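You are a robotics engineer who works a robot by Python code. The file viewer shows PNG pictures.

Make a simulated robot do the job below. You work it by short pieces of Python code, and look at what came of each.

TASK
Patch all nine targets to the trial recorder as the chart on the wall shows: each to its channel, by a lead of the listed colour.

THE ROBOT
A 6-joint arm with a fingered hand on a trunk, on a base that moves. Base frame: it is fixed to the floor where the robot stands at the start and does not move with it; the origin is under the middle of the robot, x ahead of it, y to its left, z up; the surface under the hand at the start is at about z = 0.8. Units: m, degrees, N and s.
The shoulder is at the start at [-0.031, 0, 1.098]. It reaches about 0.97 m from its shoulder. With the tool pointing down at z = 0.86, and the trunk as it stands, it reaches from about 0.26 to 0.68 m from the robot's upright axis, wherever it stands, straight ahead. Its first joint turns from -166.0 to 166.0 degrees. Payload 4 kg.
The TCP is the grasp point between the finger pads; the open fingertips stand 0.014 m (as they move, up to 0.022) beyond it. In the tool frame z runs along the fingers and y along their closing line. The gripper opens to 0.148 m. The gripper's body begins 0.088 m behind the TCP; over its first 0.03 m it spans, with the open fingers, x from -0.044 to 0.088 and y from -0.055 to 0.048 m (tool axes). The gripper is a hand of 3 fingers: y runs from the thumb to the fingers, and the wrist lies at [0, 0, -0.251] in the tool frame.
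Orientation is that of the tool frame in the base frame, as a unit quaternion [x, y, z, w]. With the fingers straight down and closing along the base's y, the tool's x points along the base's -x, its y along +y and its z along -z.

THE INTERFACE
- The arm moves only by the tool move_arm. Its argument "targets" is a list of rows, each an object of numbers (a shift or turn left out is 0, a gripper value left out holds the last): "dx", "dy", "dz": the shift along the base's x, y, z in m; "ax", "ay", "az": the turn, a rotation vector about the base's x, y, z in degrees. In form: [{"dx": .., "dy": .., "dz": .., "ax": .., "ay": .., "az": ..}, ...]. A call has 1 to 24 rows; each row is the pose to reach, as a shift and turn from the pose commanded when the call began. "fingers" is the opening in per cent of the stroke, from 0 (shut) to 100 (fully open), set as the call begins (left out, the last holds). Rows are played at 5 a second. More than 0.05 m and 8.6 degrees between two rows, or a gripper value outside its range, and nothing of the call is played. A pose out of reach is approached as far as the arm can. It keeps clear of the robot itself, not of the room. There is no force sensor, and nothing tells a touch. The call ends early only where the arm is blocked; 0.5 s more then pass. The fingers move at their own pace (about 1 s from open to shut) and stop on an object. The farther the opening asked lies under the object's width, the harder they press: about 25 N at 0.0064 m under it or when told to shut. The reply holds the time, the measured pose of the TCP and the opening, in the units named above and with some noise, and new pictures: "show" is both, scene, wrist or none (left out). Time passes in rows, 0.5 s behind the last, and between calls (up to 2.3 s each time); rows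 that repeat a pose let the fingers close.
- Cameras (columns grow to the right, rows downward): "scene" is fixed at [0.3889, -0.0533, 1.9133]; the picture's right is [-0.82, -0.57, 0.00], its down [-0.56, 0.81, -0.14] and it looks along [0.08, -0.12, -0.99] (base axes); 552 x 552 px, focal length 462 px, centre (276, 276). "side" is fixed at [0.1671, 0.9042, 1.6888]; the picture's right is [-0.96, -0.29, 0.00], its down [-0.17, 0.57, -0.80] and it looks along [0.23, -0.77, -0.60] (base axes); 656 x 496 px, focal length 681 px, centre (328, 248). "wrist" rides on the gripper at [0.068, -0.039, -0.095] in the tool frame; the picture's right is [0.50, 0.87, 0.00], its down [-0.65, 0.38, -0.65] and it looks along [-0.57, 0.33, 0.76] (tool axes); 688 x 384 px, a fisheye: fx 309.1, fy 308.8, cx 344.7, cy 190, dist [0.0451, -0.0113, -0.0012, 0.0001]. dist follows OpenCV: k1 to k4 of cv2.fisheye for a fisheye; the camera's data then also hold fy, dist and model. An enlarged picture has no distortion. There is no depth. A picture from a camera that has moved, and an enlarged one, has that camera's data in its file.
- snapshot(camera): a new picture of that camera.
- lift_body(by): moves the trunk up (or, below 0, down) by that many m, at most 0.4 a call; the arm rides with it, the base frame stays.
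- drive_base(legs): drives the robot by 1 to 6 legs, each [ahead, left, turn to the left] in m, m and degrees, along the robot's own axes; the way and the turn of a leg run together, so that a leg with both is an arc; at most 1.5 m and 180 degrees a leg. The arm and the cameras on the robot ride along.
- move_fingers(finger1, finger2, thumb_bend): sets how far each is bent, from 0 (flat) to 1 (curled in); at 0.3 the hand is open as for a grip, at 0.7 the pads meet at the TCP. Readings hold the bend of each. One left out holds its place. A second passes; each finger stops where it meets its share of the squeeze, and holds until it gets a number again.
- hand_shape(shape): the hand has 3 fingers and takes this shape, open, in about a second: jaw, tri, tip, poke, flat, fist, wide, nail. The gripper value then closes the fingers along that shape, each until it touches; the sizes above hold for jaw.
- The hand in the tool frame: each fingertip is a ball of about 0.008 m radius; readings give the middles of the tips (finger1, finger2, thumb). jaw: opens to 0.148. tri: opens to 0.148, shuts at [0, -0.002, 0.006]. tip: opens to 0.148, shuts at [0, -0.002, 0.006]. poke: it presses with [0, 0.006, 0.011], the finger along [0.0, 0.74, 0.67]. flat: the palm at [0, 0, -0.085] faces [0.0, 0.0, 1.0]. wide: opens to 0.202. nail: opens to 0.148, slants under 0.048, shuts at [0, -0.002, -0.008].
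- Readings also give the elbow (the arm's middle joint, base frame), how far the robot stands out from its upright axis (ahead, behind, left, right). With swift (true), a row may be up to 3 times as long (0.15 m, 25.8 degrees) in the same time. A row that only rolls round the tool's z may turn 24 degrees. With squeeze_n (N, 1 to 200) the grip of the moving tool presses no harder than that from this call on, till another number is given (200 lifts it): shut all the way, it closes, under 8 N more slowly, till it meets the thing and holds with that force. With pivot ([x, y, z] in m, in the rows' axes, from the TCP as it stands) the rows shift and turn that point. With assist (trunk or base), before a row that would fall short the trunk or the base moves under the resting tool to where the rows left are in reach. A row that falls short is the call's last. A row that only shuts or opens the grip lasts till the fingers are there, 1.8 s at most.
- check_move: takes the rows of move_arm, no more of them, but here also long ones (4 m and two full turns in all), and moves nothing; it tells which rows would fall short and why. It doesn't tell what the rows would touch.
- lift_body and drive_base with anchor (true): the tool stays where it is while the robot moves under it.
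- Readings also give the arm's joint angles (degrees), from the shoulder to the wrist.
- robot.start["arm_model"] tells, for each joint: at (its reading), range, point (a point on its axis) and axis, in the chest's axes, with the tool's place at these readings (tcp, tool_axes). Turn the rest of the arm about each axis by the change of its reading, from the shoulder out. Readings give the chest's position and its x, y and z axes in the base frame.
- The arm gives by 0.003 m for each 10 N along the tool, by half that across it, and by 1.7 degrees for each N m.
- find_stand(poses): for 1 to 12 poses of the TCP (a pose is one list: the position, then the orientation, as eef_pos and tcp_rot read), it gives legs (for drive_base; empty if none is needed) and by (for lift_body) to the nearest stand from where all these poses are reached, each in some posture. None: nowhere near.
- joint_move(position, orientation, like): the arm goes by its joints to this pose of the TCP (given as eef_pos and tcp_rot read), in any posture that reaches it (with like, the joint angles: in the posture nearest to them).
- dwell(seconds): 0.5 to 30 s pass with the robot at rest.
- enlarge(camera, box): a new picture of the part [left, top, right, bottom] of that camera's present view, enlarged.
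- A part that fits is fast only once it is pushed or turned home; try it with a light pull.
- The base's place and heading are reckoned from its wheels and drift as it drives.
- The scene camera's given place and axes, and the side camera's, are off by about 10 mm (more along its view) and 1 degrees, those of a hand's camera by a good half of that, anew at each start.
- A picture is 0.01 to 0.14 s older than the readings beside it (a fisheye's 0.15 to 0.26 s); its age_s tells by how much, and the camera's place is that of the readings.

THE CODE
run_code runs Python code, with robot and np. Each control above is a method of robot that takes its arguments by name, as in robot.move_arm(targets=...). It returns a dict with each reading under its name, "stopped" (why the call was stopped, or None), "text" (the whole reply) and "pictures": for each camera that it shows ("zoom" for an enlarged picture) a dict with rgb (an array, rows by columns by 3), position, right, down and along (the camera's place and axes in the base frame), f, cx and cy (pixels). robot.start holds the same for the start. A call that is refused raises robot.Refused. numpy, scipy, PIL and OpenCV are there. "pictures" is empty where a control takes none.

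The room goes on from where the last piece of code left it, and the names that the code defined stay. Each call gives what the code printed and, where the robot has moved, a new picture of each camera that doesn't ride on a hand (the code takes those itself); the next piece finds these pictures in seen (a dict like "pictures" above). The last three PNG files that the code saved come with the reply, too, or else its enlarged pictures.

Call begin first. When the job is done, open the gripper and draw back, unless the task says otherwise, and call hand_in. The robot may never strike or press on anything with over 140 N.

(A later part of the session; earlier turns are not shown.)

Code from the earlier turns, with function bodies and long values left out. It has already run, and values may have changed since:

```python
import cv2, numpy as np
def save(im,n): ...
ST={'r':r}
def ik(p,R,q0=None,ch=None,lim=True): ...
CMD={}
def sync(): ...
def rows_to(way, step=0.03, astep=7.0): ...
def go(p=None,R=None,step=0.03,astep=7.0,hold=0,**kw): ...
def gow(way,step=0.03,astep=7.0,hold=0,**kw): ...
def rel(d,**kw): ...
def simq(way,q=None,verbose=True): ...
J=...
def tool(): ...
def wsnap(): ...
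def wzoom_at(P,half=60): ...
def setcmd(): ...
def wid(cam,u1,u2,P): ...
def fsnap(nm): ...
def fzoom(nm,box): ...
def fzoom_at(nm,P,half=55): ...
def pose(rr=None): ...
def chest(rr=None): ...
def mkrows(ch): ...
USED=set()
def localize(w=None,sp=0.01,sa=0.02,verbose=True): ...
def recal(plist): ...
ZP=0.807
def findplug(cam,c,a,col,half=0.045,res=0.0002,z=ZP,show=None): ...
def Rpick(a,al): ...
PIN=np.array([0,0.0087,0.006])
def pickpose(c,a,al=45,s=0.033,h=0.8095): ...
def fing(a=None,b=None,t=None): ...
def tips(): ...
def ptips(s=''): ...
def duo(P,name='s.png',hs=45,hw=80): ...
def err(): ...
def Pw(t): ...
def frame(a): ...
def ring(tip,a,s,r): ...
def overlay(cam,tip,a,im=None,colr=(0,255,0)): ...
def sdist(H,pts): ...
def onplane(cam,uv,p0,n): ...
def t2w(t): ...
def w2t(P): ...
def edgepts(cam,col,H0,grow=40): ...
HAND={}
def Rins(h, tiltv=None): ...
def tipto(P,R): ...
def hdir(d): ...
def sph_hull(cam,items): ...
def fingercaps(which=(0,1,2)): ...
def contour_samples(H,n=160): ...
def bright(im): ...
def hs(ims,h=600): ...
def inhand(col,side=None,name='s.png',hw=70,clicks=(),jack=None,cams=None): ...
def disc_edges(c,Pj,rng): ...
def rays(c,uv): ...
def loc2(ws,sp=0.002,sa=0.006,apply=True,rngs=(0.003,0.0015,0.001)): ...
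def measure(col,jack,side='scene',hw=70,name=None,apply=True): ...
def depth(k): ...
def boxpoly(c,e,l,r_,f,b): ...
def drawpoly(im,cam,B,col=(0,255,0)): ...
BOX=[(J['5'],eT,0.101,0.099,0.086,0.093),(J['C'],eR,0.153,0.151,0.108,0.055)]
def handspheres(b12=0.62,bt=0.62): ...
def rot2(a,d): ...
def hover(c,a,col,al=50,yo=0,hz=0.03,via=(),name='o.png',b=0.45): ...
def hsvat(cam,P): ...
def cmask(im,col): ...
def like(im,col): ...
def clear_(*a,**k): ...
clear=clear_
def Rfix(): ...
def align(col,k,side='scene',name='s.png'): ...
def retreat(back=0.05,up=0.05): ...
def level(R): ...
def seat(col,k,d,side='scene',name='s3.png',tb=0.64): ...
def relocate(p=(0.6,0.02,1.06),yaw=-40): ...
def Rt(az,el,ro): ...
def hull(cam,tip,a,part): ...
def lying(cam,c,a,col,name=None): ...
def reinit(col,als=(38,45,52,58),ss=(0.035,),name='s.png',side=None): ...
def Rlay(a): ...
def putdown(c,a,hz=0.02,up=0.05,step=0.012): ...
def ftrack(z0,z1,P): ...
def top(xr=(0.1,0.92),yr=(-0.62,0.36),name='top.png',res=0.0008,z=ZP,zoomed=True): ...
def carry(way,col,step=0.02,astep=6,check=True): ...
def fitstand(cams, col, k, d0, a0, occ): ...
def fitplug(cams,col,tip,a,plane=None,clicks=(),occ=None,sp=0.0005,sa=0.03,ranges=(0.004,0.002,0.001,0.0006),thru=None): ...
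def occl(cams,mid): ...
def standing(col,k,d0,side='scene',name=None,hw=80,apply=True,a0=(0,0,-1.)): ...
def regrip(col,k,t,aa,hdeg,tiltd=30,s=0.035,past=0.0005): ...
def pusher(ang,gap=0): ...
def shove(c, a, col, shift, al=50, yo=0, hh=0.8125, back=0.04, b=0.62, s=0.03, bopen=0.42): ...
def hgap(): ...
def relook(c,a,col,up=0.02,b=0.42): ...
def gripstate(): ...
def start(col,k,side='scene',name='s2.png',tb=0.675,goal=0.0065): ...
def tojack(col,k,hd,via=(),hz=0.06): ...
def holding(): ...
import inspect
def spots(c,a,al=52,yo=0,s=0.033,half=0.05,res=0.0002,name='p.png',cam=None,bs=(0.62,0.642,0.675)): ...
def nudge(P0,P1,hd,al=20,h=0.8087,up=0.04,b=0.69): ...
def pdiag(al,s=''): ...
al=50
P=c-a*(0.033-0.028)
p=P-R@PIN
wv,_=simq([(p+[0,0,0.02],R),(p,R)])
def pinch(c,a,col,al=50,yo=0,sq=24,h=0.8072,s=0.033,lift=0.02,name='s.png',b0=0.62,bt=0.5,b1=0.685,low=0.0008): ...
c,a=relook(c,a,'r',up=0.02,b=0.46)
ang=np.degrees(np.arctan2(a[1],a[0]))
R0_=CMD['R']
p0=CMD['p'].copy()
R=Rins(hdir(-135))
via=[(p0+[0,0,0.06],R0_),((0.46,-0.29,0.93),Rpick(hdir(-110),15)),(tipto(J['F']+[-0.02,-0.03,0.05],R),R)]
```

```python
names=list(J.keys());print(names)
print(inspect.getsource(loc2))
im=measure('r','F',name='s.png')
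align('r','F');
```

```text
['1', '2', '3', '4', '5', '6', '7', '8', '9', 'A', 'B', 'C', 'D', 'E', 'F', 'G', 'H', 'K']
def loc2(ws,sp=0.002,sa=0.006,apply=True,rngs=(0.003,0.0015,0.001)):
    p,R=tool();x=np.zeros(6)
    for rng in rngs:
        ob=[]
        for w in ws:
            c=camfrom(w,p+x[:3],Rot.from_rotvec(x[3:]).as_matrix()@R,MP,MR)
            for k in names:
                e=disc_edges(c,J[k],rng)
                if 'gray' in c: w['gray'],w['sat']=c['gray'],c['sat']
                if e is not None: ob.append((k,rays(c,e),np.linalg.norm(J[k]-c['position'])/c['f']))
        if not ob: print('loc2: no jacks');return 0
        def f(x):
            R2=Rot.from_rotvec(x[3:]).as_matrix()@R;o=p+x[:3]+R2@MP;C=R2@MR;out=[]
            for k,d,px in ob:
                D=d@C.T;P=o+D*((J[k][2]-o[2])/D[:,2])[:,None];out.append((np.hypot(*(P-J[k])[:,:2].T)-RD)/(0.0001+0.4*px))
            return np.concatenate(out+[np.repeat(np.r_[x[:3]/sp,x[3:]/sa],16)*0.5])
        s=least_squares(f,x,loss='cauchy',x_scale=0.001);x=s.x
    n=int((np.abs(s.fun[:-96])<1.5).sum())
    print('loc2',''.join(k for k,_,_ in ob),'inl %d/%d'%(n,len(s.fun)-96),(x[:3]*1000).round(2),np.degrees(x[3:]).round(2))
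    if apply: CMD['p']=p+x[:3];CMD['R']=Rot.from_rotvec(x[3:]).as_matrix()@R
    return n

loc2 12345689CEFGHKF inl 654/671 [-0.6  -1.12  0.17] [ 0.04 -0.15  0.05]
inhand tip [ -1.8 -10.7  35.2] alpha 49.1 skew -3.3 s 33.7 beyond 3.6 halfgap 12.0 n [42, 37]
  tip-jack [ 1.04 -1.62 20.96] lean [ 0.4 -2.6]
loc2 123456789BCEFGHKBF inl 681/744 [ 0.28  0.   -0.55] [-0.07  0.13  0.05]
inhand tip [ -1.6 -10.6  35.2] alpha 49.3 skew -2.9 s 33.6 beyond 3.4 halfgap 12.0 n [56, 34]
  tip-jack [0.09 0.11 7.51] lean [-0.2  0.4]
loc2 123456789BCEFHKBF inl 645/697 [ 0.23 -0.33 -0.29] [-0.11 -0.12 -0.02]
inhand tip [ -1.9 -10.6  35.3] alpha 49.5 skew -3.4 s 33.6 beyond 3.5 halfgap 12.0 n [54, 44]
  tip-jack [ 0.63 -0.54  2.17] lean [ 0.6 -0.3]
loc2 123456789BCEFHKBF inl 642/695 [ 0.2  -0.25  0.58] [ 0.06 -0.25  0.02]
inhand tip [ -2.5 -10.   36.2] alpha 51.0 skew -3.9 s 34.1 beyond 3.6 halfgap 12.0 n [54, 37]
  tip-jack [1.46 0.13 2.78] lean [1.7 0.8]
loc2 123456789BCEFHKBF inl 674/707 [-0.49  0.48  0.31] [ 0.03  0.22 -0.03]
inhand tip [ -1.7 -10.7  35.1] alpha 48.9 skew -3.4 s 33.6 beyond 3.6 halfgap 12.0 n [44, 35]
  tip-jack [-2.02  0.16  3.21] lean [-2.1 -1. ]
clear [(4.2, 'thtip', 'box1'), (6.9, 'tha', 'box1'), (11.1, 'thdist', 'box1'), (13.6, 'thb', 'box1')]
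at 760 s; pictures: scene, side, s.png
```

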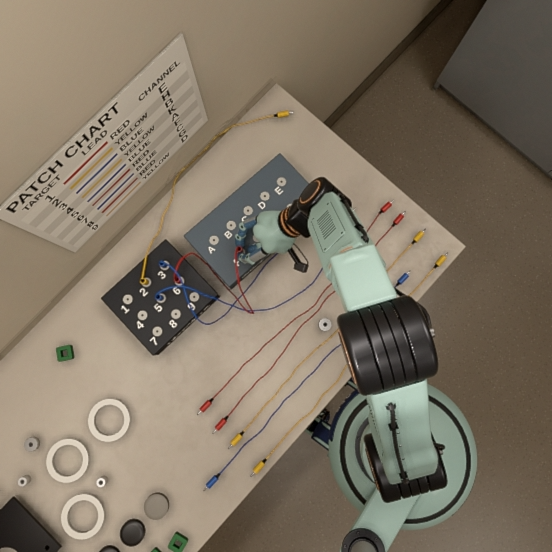

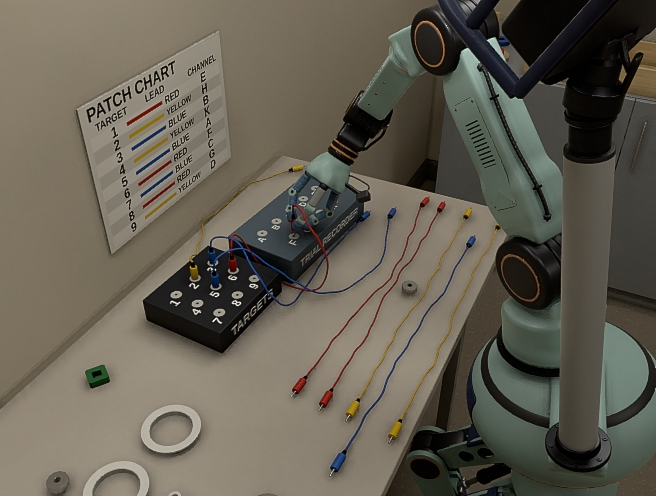

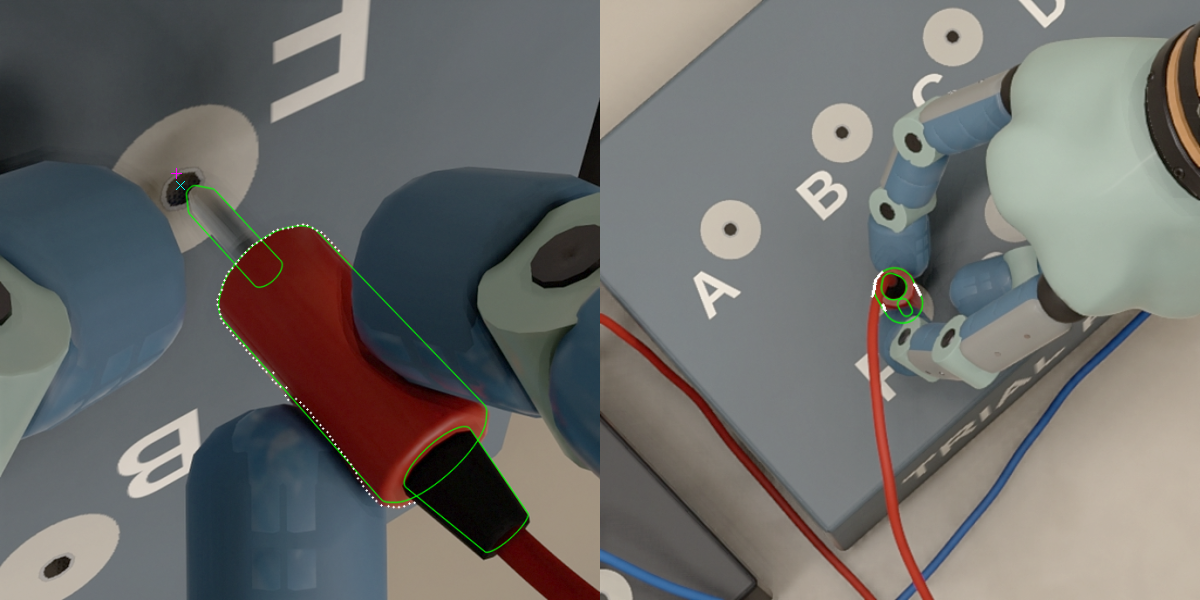

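```python
R=Rfix();go(tipto(J['F']+[0,0,0.0025],R),R,step=0.006,astep=3,hold=3);im=measure('r','F',name='s.png')
t=t2w(HAND['tip'])
if np.linalg.norm((t-J['F'])[:2])<0.001: d=start('r','F');print(d)
```

```text
loc2 123456789BCEFHKBF inl 613/694 [-0.04 -0.05 -0.56] [-0.3   0.11  0.04]
inhand tip [ -1.6 -10.7  35.1] alpha 49.0 skew -2.9 s 33.6 beyond 3.5 halfgap 12.0 n [57, 40]
  tip-jack [-0.21 -0.16  1.88] lean [-0.3  0.1]
loc2 123456789BCEFHKBF inl 622/674 [ 0.01 -0.35  0.49] [ 0.01  0.01 -0.03]
inhand tip [ -1.2 -10.5  34.3] alpha 48.4 skew -2.7 s 32.8 beyond 3.5 halfgap 12.0 n [62, 41]
  tip-jack [-0.54 -0.38 -2.75] lean [-0.9 -0.2]
loc2 123456789BCDEFHKBF inl 608/658 [-0.26 -0.6   0.82] [ 0.02 -0.02 -0.04]
inhand tip [-1.4 -9.6 34.6] alpha 49.4 skew -2.8 s 32.5 beyond 3.7 halfgap 12.1 n [45, 37]
  tip-jack [ 0.01 -0.13 -4.07] lean [-0.1  0.5]
loc2 123456789BCEFHKBF inl 597/639 [ 0.1  -0.36  0.58] [ 0.05 -0.06 -0.02]
inhand tip [-1.9 -8.6 33.6] alpha 47.0 skew -3.1 s 30.5 beyond 5.5 halfgap 12.1 n [43, 32]
  tip-jack [ 0.87 -0.21 -4.97] lean [-1.7 -1.4]
0.004972489139289715
at 765 s; pictures: scene, side, s.png, s2.png
```

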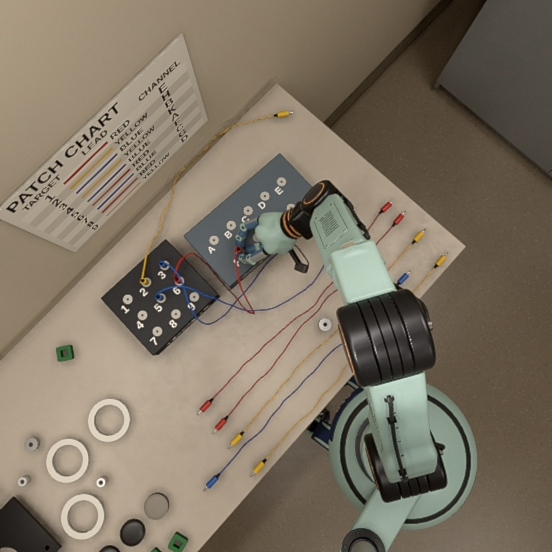

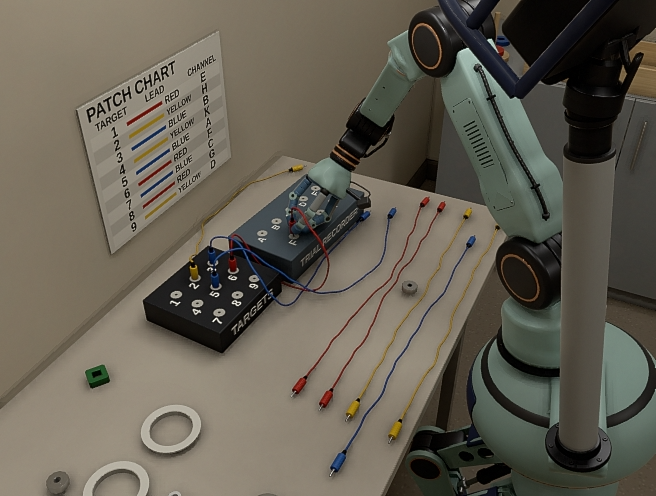

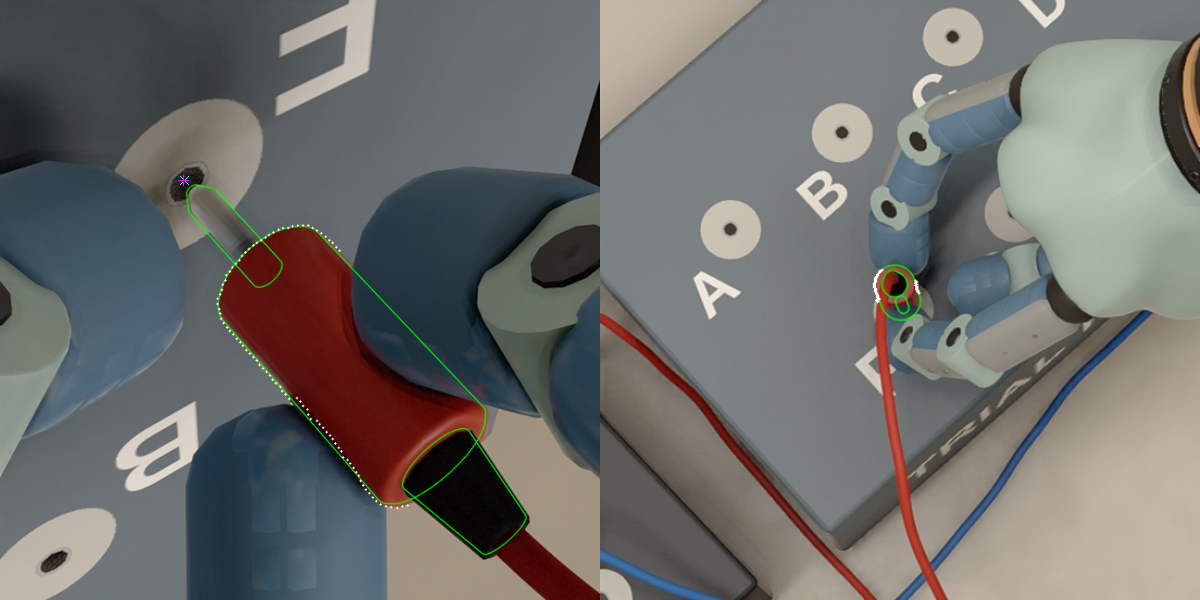

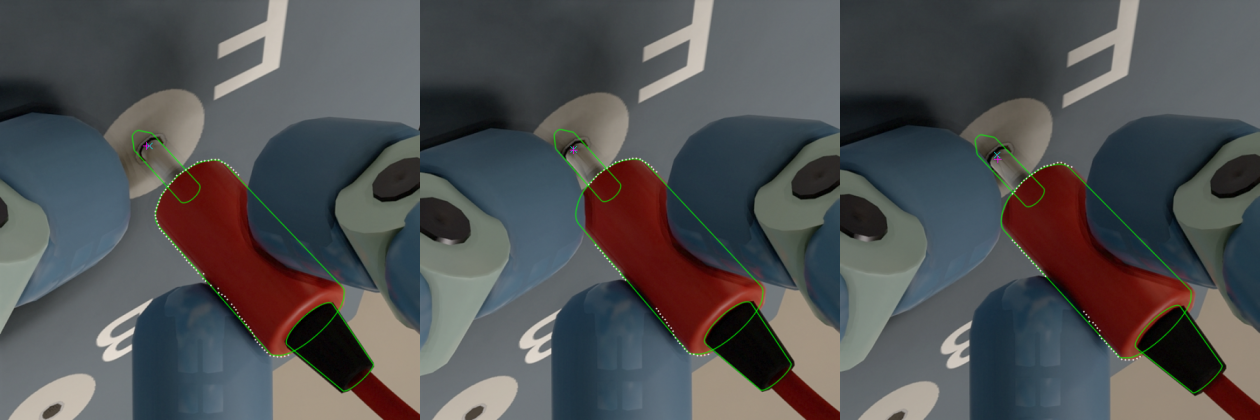

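```python
d=seat('r','F',d);print(d,USED)
```

```text
loc2 12456789ABCEFHKABF inl 677/720 [ 0.03 -0.44 -0.15] [-0.01  0.13 -0.05]
standing F depth 4.08 tip off [0.09 0.06] lean [ 2.4 -2.6] [66, 99]
neck [0.69, 0.69, 0.64] [[9.1, 3.2, 5.3], [-8.3, 4.1, 6.9], [0.2, -19.6, 5.8]]
loc2 123456789BCEFHKBF inl 598/678 [-0.21 -0.05  3.13] [ 0.29 -0.2  -0.04]
standing F depth 10.01 tip off [0.6  0.19] lean [3.6 1.1] [66, 12]
loc2 3456789BCEFHKBF inl 535/565 [ 0.52 -0.31  4.05] [ 0.22 -0.13 -0.04]
standing F depth 14.09 tip off [0.45 0.11] lean [1.9 0.2] [57, 13]
pushed [0.68, 0.68, 0.64] [[9.7, 4.8, 7.3], [-8.2, 5.1, 7.0], [0.2, -19.6, 5.8]]
loc2 12456789ABCEFHKABF inl 635/679 [-0.43 -0.03  0.27] [ 0.28 -0.08 -0.02]
standing F depth 13.81 tip off [ 0.29 -0.01] lean [1.3 0.4] [129, 143]
0.013809145957317637 {'F', '3', '5', '2', '6'}
at 779 s; pictures: scene, side, s3.png
```

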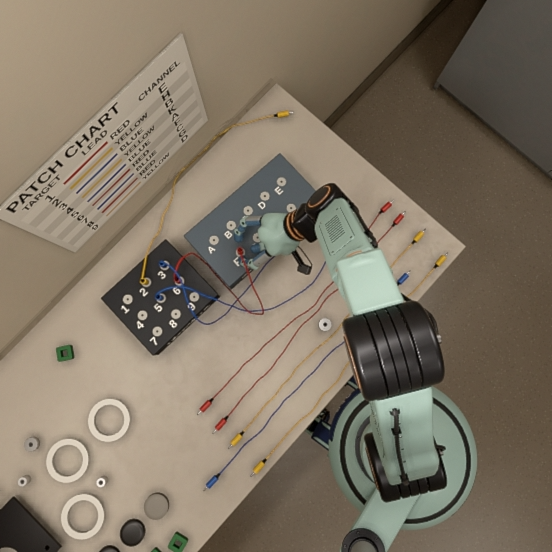

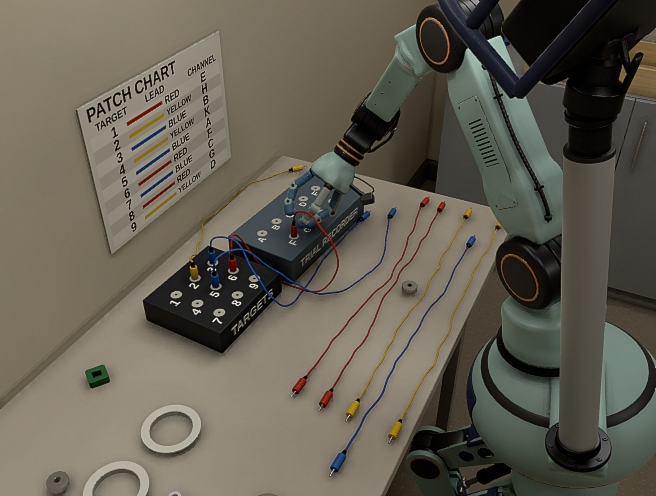

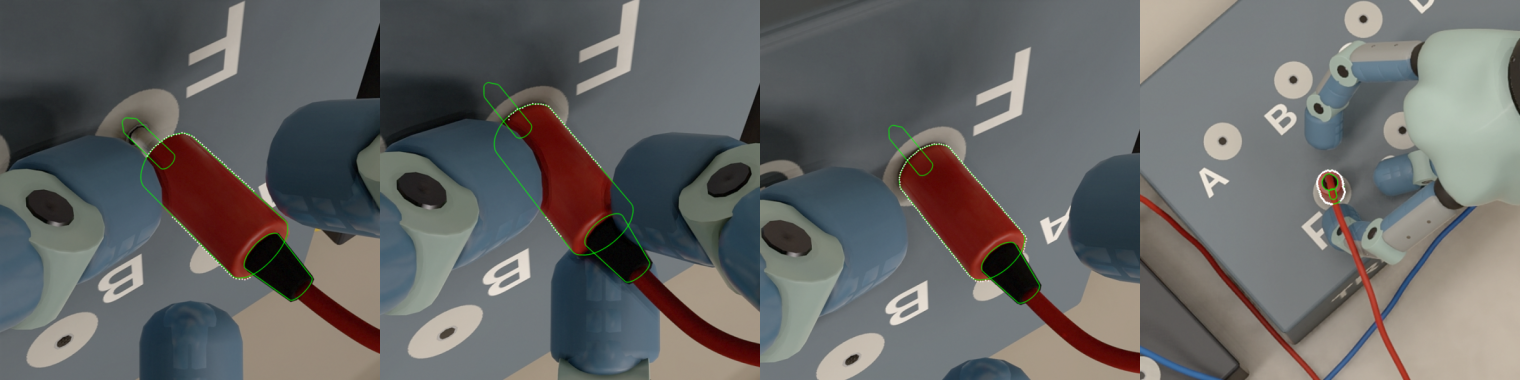

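```python
rel(hdir(-105)*0.06+[0,0,0.03],step=0.015,hold=0)
gow([((0.45,-0.42,0.98),Rpick(hdir(-130),-15)),((0.36,-0.56,1.05),Rpick(hdir(-140),0))],hold=2)
cam=top((0.25,0.8),(-0.55,0.12),res=0.0006)
```

```text
at 784 s; pictures: scene, side, top.png
```

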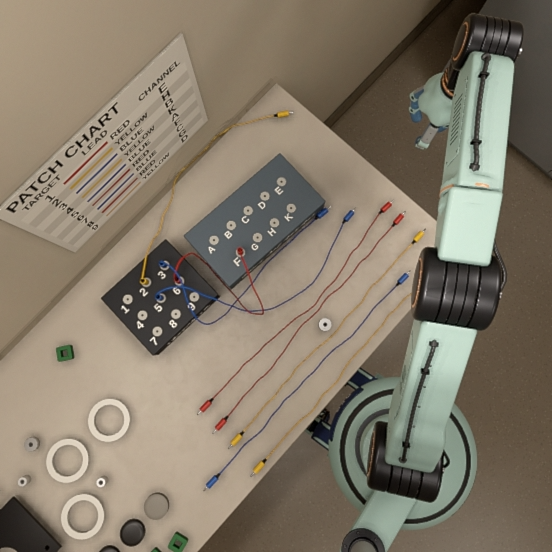

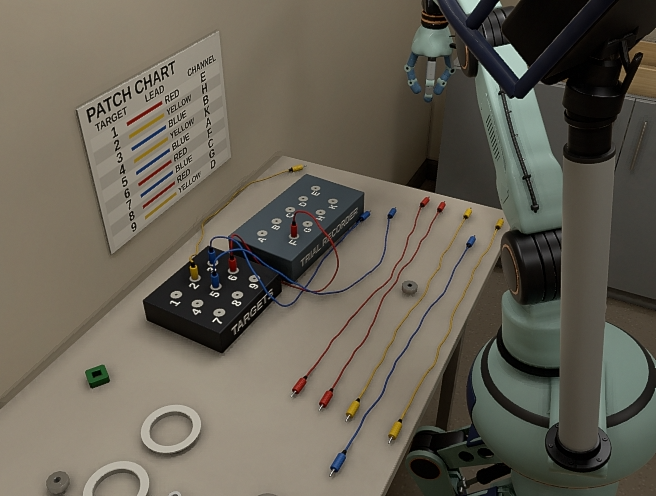

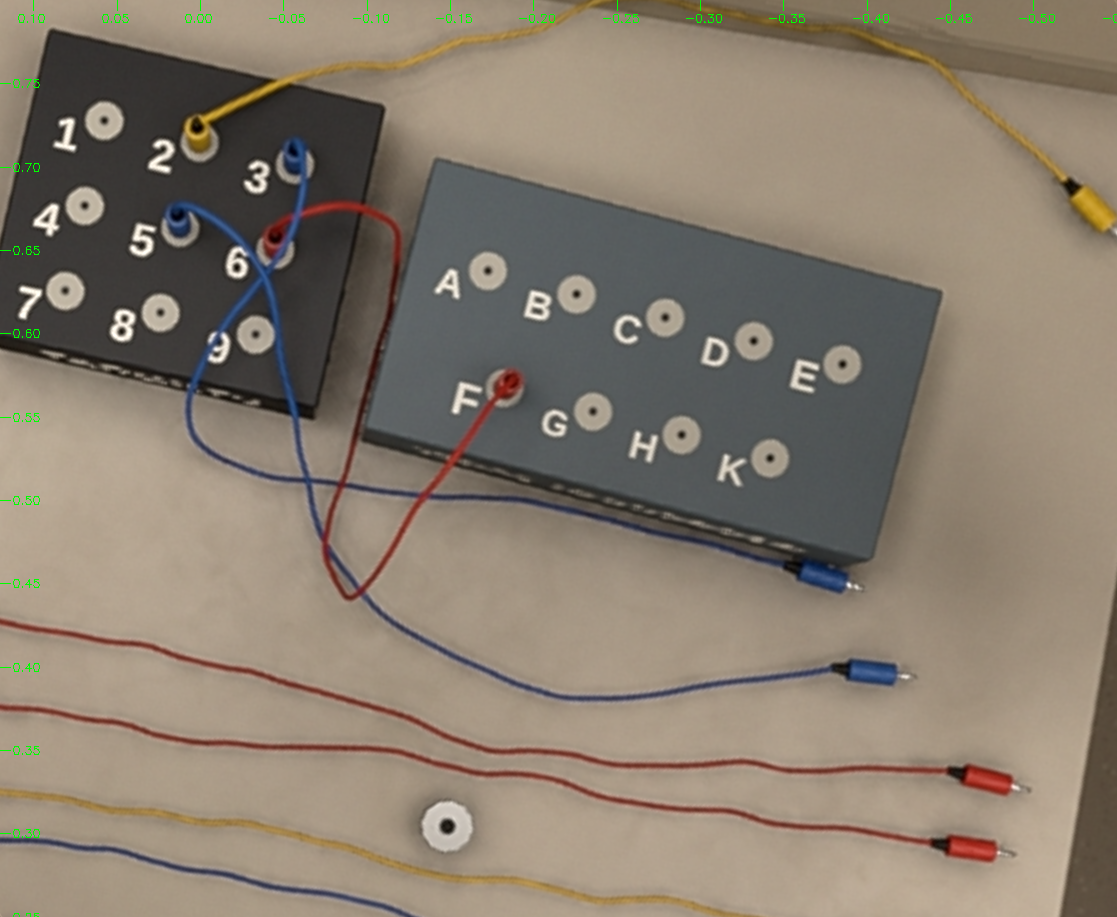

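```python
for hd in [-90,-100,-110,-120]:
    R=Rins(hdir(hd));p=tipto(J['A']-[0,0,0.006],R);print(hd,clear(p,R,0.6,0.64,n=8)[3:],ik(p,R,np.array([40,22,111,60,54,-128.])))
c1,a1=findplug(cam,(0.454,-0.374),hdir(-107),'b')
c,a=findplug(cam,(0.397,-0.402),hdir(-92),'b')
c,a=hover(c,a,'b',al=50,yo=0,hz=0.04,via=[((0.40,-0.45,0.98),Rpick(hdir(-110),20))],b=0.45)
z=wzoom_at(c1,110);f=lying(z,c1,a1,'b','o2.png');c1,a1=f[0],f[1]
cB,eB,lB,rB,fB,bB=BOX[1];nB=np.array([eB[1],-eB[0],0]);print(BOX[1],'u,v',(c1-cB)@eB,(c1-cB)@nB)
```

```text
-90 [(6.8, 'thb', 'box1'), (7.2, 'thmid', 'box1'), (17.1, 'f1b', 'neckF'), (17.5, 'f1mid', 'neckF'), (19.1, 'f2tip', 'box1')] (array([  33.5038,   47.8533,   63.2034,   40.0947,   89.4676, -131.1765]), np.float64(3.0668855063575777e-13))
-100 [(6.8, 'thb', 'box1'), (7.2, 'thmid', 'box1'), (13.2, 'f1mid', 'neckF'), (13.8, 'f1b', 'neckF'), (19.1, 'f2tip', 'box1')] (array([  34.9241,   43.2284,   72.9542,   44.6661,   81.6651, -128.6784]), np.float64(2.0821134466202742e-11))
-110 [(6.8, 'thb', 'box1'), (7.2, 'thmid', 'box1'), (12.0, 'f1mid', 'neckF'), (13.5, 'f1b', 'neckF'), (19.1, 'f2tip', 'box1')] (array([  35.976 ,   38.894 ,   82.0174,   49.7329,   74.0478, -126.5576]), np.float64(1.5417041391154976e-13))
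-120 [(6.8, 'thb', 'box1'), (7.2, 'thmid', 'box1'), (14.2, 'f1mid', 'neckF'), (16.1, 'f1b', 'neckF'), (19.1, 'f2tip', 'box1')] (array([  36.5749,   34.7937,   90.4865,   55.4423,   66.5586, -124.8486]), np.float64(1.2501032787588853e-13))
plug [ 0.4553 -0.3728  0.807 ] dir -111.2 area 351
plug [ 0.3969 -0.4024  0.807 ] dir -96.8 area 303
simq worst 0.0 end [ 30.  31. 124. -98.  40. -20.] min [  30.   15.   66.  -98.   35. -113.] max [ 63.  31. 125.   5.  76. -20.]
clear hover [(-10.1, 'f2mid', 'box1'), (-5.4, 'f2b', 'box1'), (-2.6, 'f2dist', 'box1')] down [(2.6, 'f2mid', 'box1'), (9.3, 'f2c', 'box1'), (11.0, 'f2b', 'box1')]
plug [ 0.4008 -0.4061  0.807 ] dir -97.2 area 412
  fit [ 0.4008 -0.4044  0.8069] dir -97.6 pitch 0.9 [138]
plug [ 0.4586 -0.3753  0.807 ] dir -105.8 area 493
  fit [ 0.4582 -0.3753  0.8073] dir -108.4 pitch 1.2 [131]
(array([ 0.598 , -0.2668,  0.8637]), array([0.2547, 0.967 , 0.    ]), 0.153, 0.151, 0.108, 0.055) u,v -0.14051705688694854 -0.10727456423099688
at 789 s; pictures: scene, side, o.png, o2.png
```

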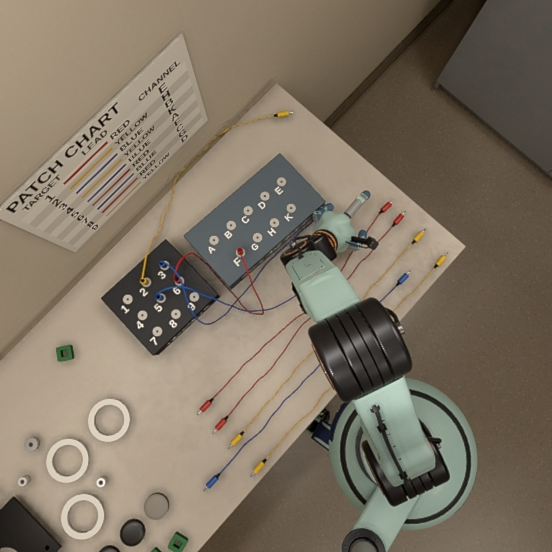

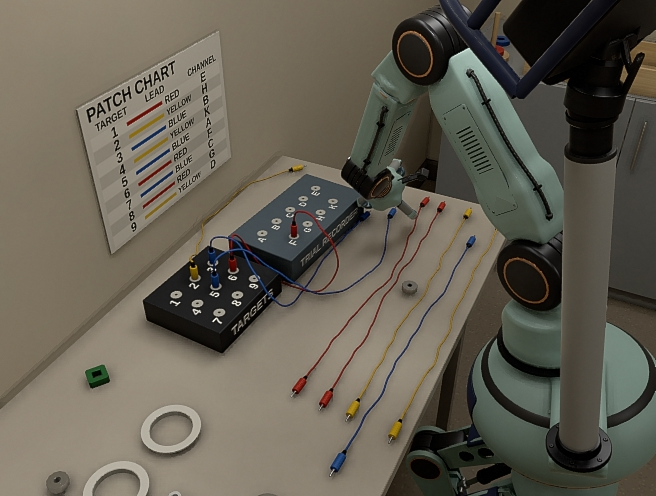

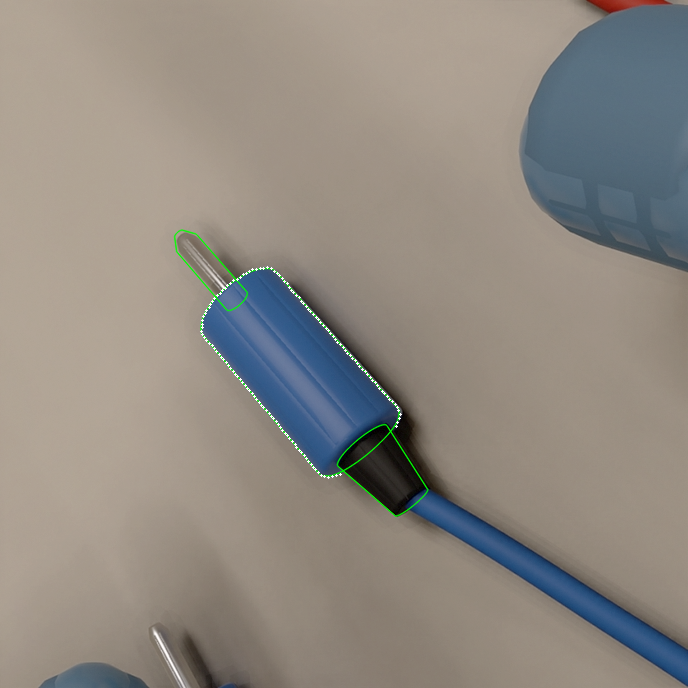

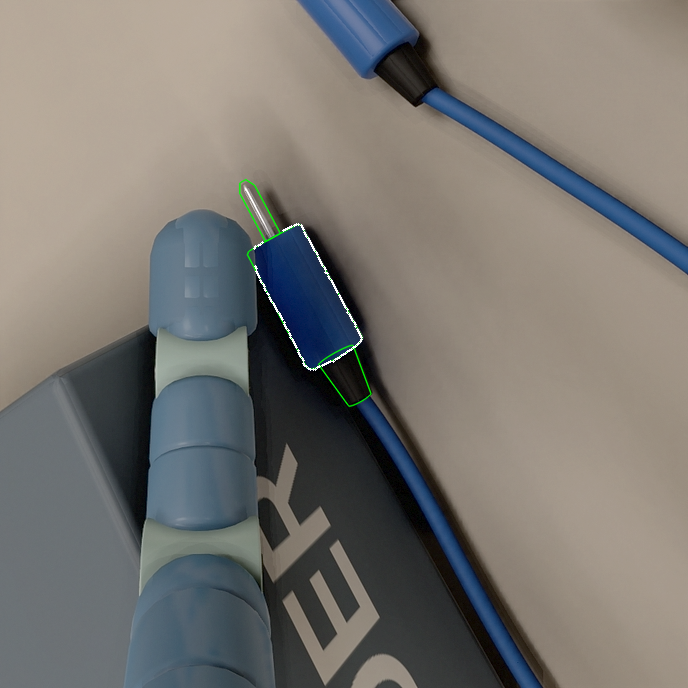

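```python
ptips('now');print(err())
for nm,t,r in handspheres(0.45,0.45):
    if nm.startswith('f2'):
        Pq=t2w(t);print(nm,'u %.3f v %.3f z %.3f r %.3f'%((Pq-cB)@eB,(Pq-cB)@nB,Pq[2],r))
fing(0.62,0.62);go(hold=2)
w=wsnap();loc2([w],apply=False)
z=fzoom_at('scene',(0.47,-0.37,0.84),50);z2=fzoom_at('side',(0.47,-0.37,0.84),50)
save(hs([w['rgb'],z['rgb'],z2['rgb']],450),'w.png')
def hover(c,a,col,al=50,yo=0,hz=0.03,via=(),name='o.png',b=0.45,bt=0.45):
    c=np.array([c[0],c[1],ZP]);p,R=pickpose(c,rot2(a,yo),al=al,s=0.035,h=0.808)
    way=list(via)+[(p+[0,0,max(0.08,hz)],R),(p+[0,0,hz],R)]
    wv,qs=simq(way+[(p,R)]);cl=min(clear(p_,R_,b,bt,n=1)[0] for p_,R_ in rows_to(way,0.02,8));print('clear way',cl,'down',clear(p,R,0.62,0.5))
    if wv>1: raise RuntimeError('unreachable')
    if cl[0]<2: raise RuntimeError('too close')
    if abs(ST['r']['bend'][0]-b)>0.03 or abs(ST['r']['bend'][2]-bt)>0.03: fing(b,b,bt)
    gow(way,hold=4)
    z=wzoom_at(c,85);f=lying(z,c,a,col,name)
    if f is None: save(z['rgb'],name);raise RuntimeError('no plug')
    return f[0],f[1]
```

```text
now [0.45, 0.44, 0.45] [[47.3, 27.1, 5.5], [-49.6, 26.1, 5.4], [0.7, -55.1, 5.6]]
(array([-4.6,  1.8, -2.2]), array([0.28, 0.37, 0.32]))
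f2tip u -0.157 v -0.116 z 0.834 r 0.009
f2a u -0.149 v -0.116 z 0.840 r 0.011
f2dist u -0.141 v -0.116 z 0.846 r 0.011
f2b u -0.126 v -0.113 z 0.854 r 0.011
f2mid u -0.111 v -0.110 z 0.863 r 0.013
f2c u -0.106 v -0.120 z 0.875 r 0.011
f2d u -0.100 v -0.129 z 0.887 r 0.011
f2base u -0.088 v -0.144 z 0.908 r 0.018
loc2: no jacks
at 791 s; pictures: scene, side, w.png
```

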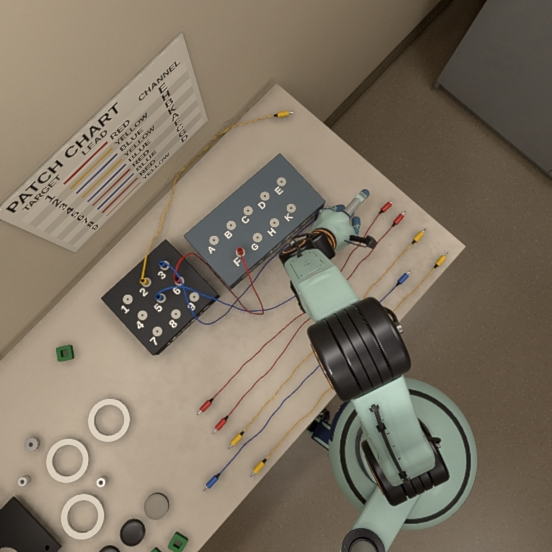

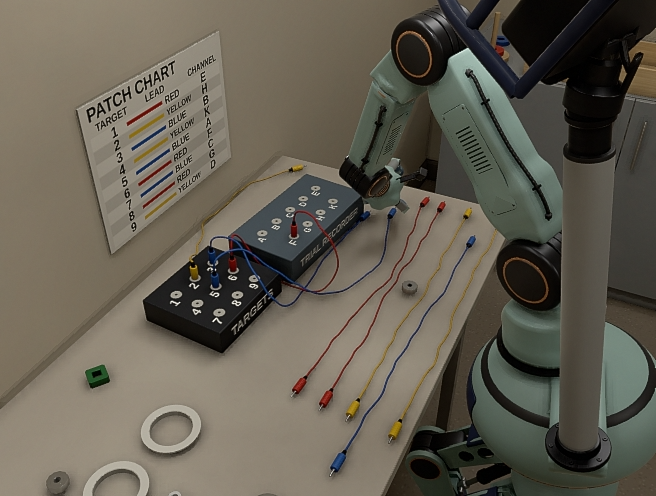

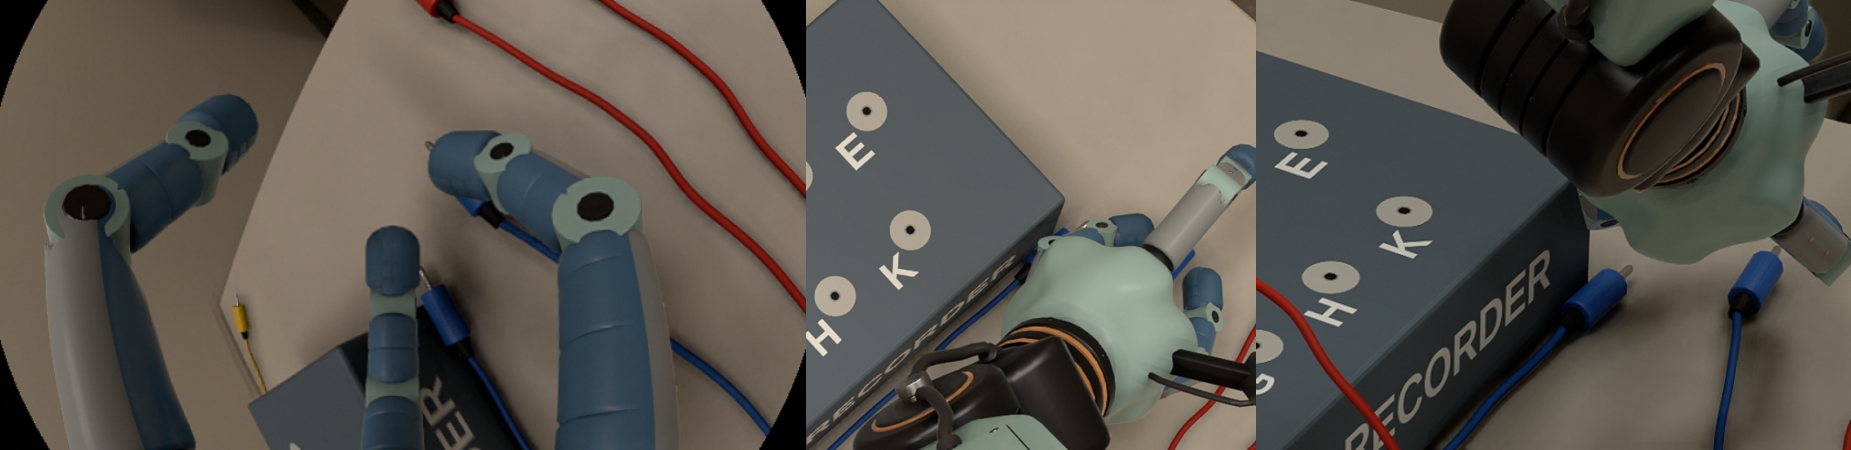

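```python
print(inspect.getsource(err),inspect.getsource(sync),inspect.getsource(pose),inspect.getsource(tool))
def errz(n=2):
    v=[err()[0][2]]
    for i in range(n-1): go(hold=0);v.append(err()[0][2])
    return float(np.mean(v))
def pinch(c,a,col,al=50,yo=0,sq=24,s=0.033,lift=0.02,name='s.png',b0=0.62,bt=0.5,b1=0.685,low=0.0008,press=1.8,ztab=0.8096):
    c=np.array([c[0],c[1],ZP]);a=rot2(a,0);R=Rpick(rot2(a,yo),al);P=c-a*(s-0.028);P[2]=0.8072;p=P-R@PIN
    wv,_=simq([(p+[0,0,0.02],R),(p,R)],verbose=False);cl=clear(p,R,b0,bt);print('clear',cl)
    if wv>1: raise RuntimeError('unreachable')
    if cl[0][0]<0: raise RuntimeError('too close')
    fing(b0,b0,bt)
    gow([(p+[0,0,max(0.02,CMD['p'][2]-p[2])],R),(p+[0,0,0.02],R)],step=0.015,squeeze_n=sq);go(p+[0,0,0.009],R,step=0.006,hold=1)
    e0=errz();p[2]+=ztab-0.0018-0.8072-e0*0.001
    go(p+[0,0,0.0045],R,hold=0);fing(0.642,0.642);go(p,R,hold=2)
    for i in range(3):
        dz=errz()-e0;print('  table give %.1f'%dz)
        if dz>press-0.6: break
        p[2]-=(press-dz)*0.001;go(p,R,hold=2)
    pdiag(al,'down')
    fing(b1,b1);pdiag(al,'shut')
    rel((0,0,-low),hold=1)
    if hgap()>0.0122: fing(b1,b1);pdiag(al,'again')
    rel((0,0,0.006),step=0.002,hold=0);rel((0,0,lift-0.006),step=0.004,hold=1);fing(t=0.61);pdiag(al,'up')
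    if not holding(): print('NOT HOLDING');return False
    reinit(col,als=(al-4,al+1),ss=(s,),name=name);return True
ok=pinch(c,a,'b',al=50,yo=4)
```

```text
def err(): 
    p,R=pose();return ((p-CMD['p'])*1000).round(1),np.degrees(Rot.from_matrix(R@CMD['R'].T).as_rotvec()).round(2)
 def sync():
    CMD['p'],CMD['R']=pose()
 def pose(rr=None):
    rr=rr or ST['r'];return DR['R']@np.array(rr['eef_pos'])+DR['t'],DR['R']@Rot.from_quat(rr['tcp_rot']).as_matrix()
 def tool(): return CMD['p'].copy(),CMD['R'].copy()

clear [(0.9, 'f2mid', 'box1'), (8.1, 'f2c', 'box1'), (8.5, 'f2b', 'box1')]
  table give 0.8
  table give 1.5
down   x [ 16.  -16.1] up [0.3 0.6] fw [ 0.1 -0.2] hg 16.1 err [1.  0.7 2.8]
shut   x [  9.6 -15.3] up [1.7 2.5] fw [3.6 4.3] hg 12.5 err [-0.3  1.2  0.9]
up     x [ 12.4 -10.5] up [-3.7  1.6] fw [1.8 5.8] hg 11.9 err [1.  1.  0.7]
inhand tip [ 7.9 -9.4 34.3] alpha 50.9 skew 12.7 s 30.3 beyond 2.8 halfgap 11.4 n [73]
at 803 s; pictures: scene, side, s.png
```

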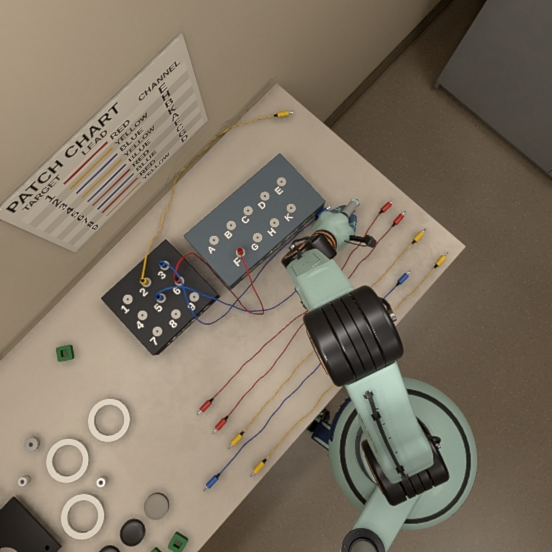

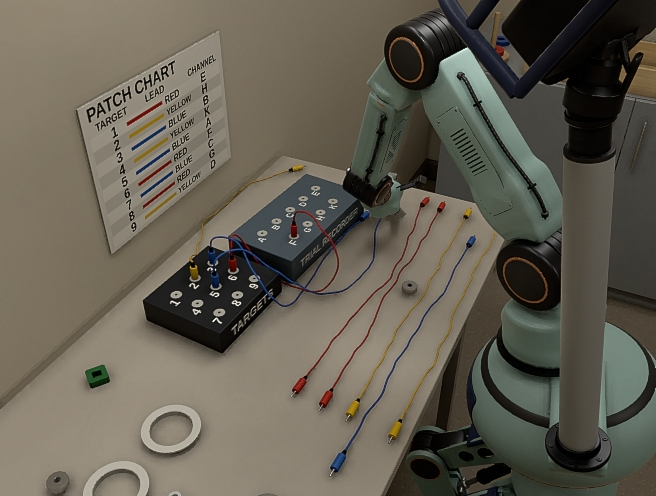

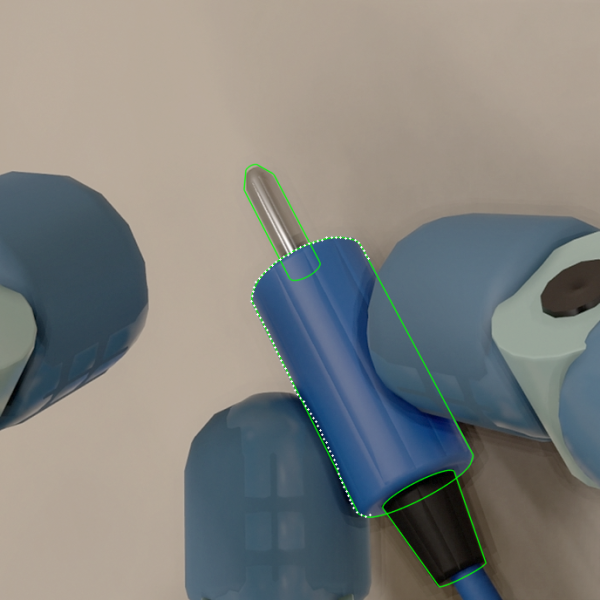

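```python
def holding(): T=tips();return np.linalg.norm(T[0]-T[1])/2>0.0112
R0_=CMD['R'];p0=CMD['p'].copy()
R=Rins(hdir(-118))
via=[(p0+[-0.005,0,0.07],R0_),((0.47,-0.34,0.93),Rpick(hdir(-105),10)),(tipto(J['B']+[0,-0.02,0.045],R),R)]
print([clear(tipto(J['A']-[0,0,0.005],Rins(hdir(h_))),Rins(hdir(h_)),0.6,0.64,n=5) for h_ in (-105,-118,-130)])
R=tojack('b','A',-118,via=via,hz=0.035)
pdiag(50,'at')
```

```text
[[(3.2, 'thtip', 'box1'), (3.8, 'f1mid', 'neckF'), (6.2, 'tha', 'box1'), (8.9, 'f1b', 'neckF'), (10.6, 'thdist', 'box1')], [(-0.2, 'f1mid', 'neckF'), (3.2, 'thtip', 'box1'), (6.2, 'tha', 'box1'), (6.9, 'f1b', 'neckF'), (10.6, 'thdist', 'box1')], [(3.2, 'thtip', 'box1'), (5.4, 'f1mid', 'neckF'), (6.2, 'tha', 'box1'), (10.6, 'thdist', 'box1'), (10.7, 'f1c', 'neckF')]]
simq worst 0.0 end [  36.   33.   87.   51.   69. -144.] min [  32.   15.   77.  -96.   33. -144.] max [ 43.  36. 126.  51.  78. -29.]
min clear (6.1, 'f2mid', 'box1')
carried [0.65, 0.66, 0.62] [[13.8, 8.0, 8.2], [-10.1, 5.5, 10.0], [-0.1, -23.5, 6.3]]
loc2 123456789ABC3 inl 413/425 [ 1.25 -0.28 -0.32] [ 0.12  0.12 -0.23]
inhand tip [  4.8 -10.8  35.8] alpha 47.4 skew 5.7 s 31.7 beyond 5.1 halfgap 11.9 n [54, 66]
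  tip-jack [ 4.61 -1.2  20.32] lean [ 5.8 -4.9]
at     x [ 13.8 -10.1] up [-0.9 -0.1] fw [2.1 5.1] hg 12.0 err [-0.7  1.6  0.5]
at 810 s; pictures: scene, side, s.png, w.png
```

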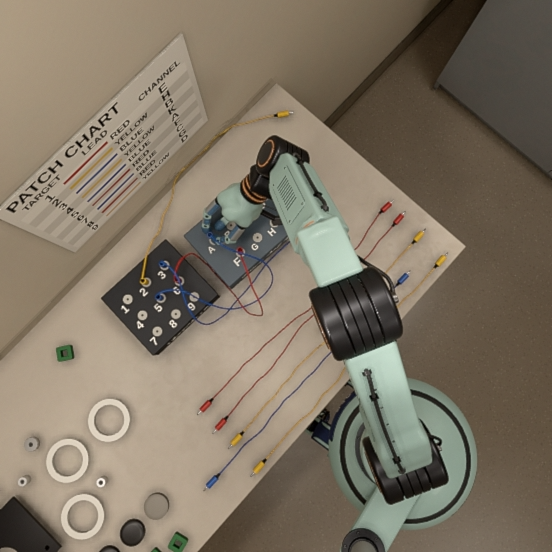

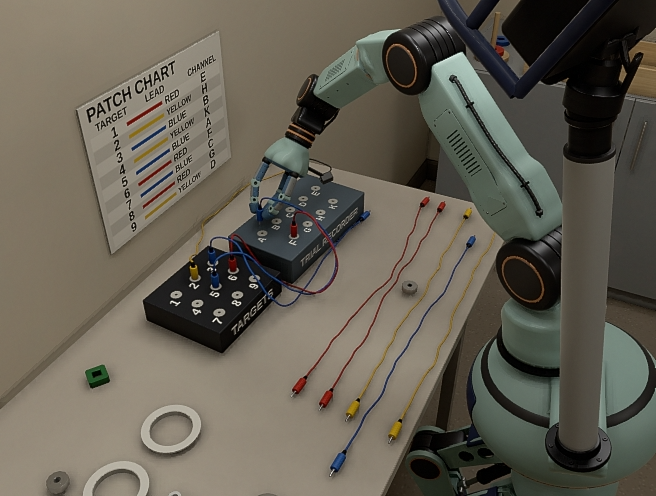

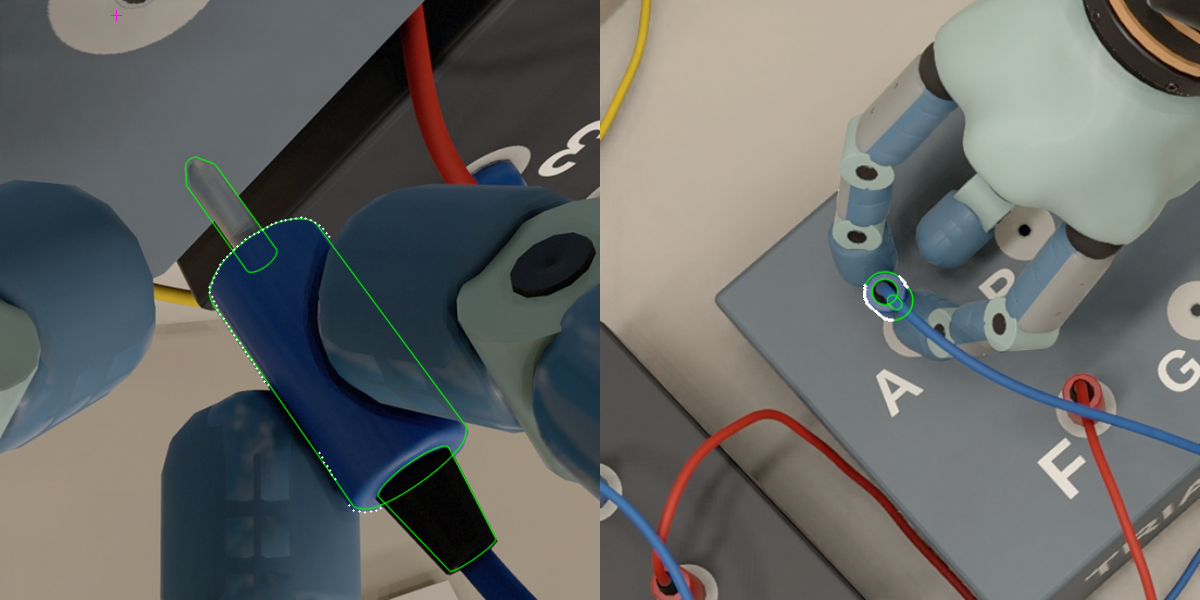

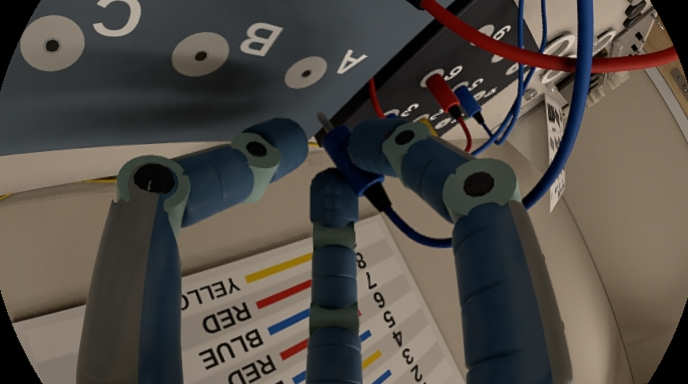

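```python
R=Rins(hdir(-104));go(tipto(J['A']+[0,0,0.018],R),R,step=0.006,astep=3,hold=3);measure('b','A')
print(clear(tipto(J['A']-[0,0,0.005],R),R,0.6,0.64,n=5))
align('b','A');pdiag(50)
```

```text
loc2 456789ABC6A inl 465/471 [-0.33  0.08  0.35] [-0.01  0.01  0.09]
inhand tip [  5.2 -10.6  35.7] alpha 47.8 skew 6.5 s 31.9 beyond 5.2 halfgap 11.3 n [61, 100]
  tip-jack [-0.82  0.23 18.5 ] lean [-0.7  0.5]
[(2.6, 'thtip', 'box1'), (5.0, 'tha', 'box1'), (8.9, 'thdist', 'box1'), (9.6, 'f1mid', 'neckF'), (11.5, 'thb', 'box1')]
loc2 456789ABCA inl 420/435 [-0.25 -0.19 -0.15] [0.03 0.22 0.02]
inhand tip [  5.2 -10.6  35.8] alpha 47.9 skew 6.4 s 31.9 beyond 5.3 halfgap 11.3 n [57, 106]
  tip-jack [-0.33 -0.05  7.85] lean [-0.1  0.1]
loc2 456789ABCA inl 380/392 [0.26 0.1  0.  ] [0.15 0.17 0.  ]
inhand tip [  5.1 -10.5  35.8] alpha 48.0 skew 6.3 s 31.9 beyond 5.3 halfgap 11.3 n [58, 107]
  tip-jack [0.27 0.23 2.53] lean [-0.   0.2]
clear [(3.8, 'thtip', 'box1'), (5.9, 'tha', 'box1'), (9.0, 'f1mid', 'neckF'), (9.4, 'thdist', 'box1')]
       x [ 12.5 -10.1] up [-0.4 -0.1] fw [1.6 5.1] hg 11.4 err [-0.6  1.6  1.4]
at 814 s; pictures: scene, side, s.png
```

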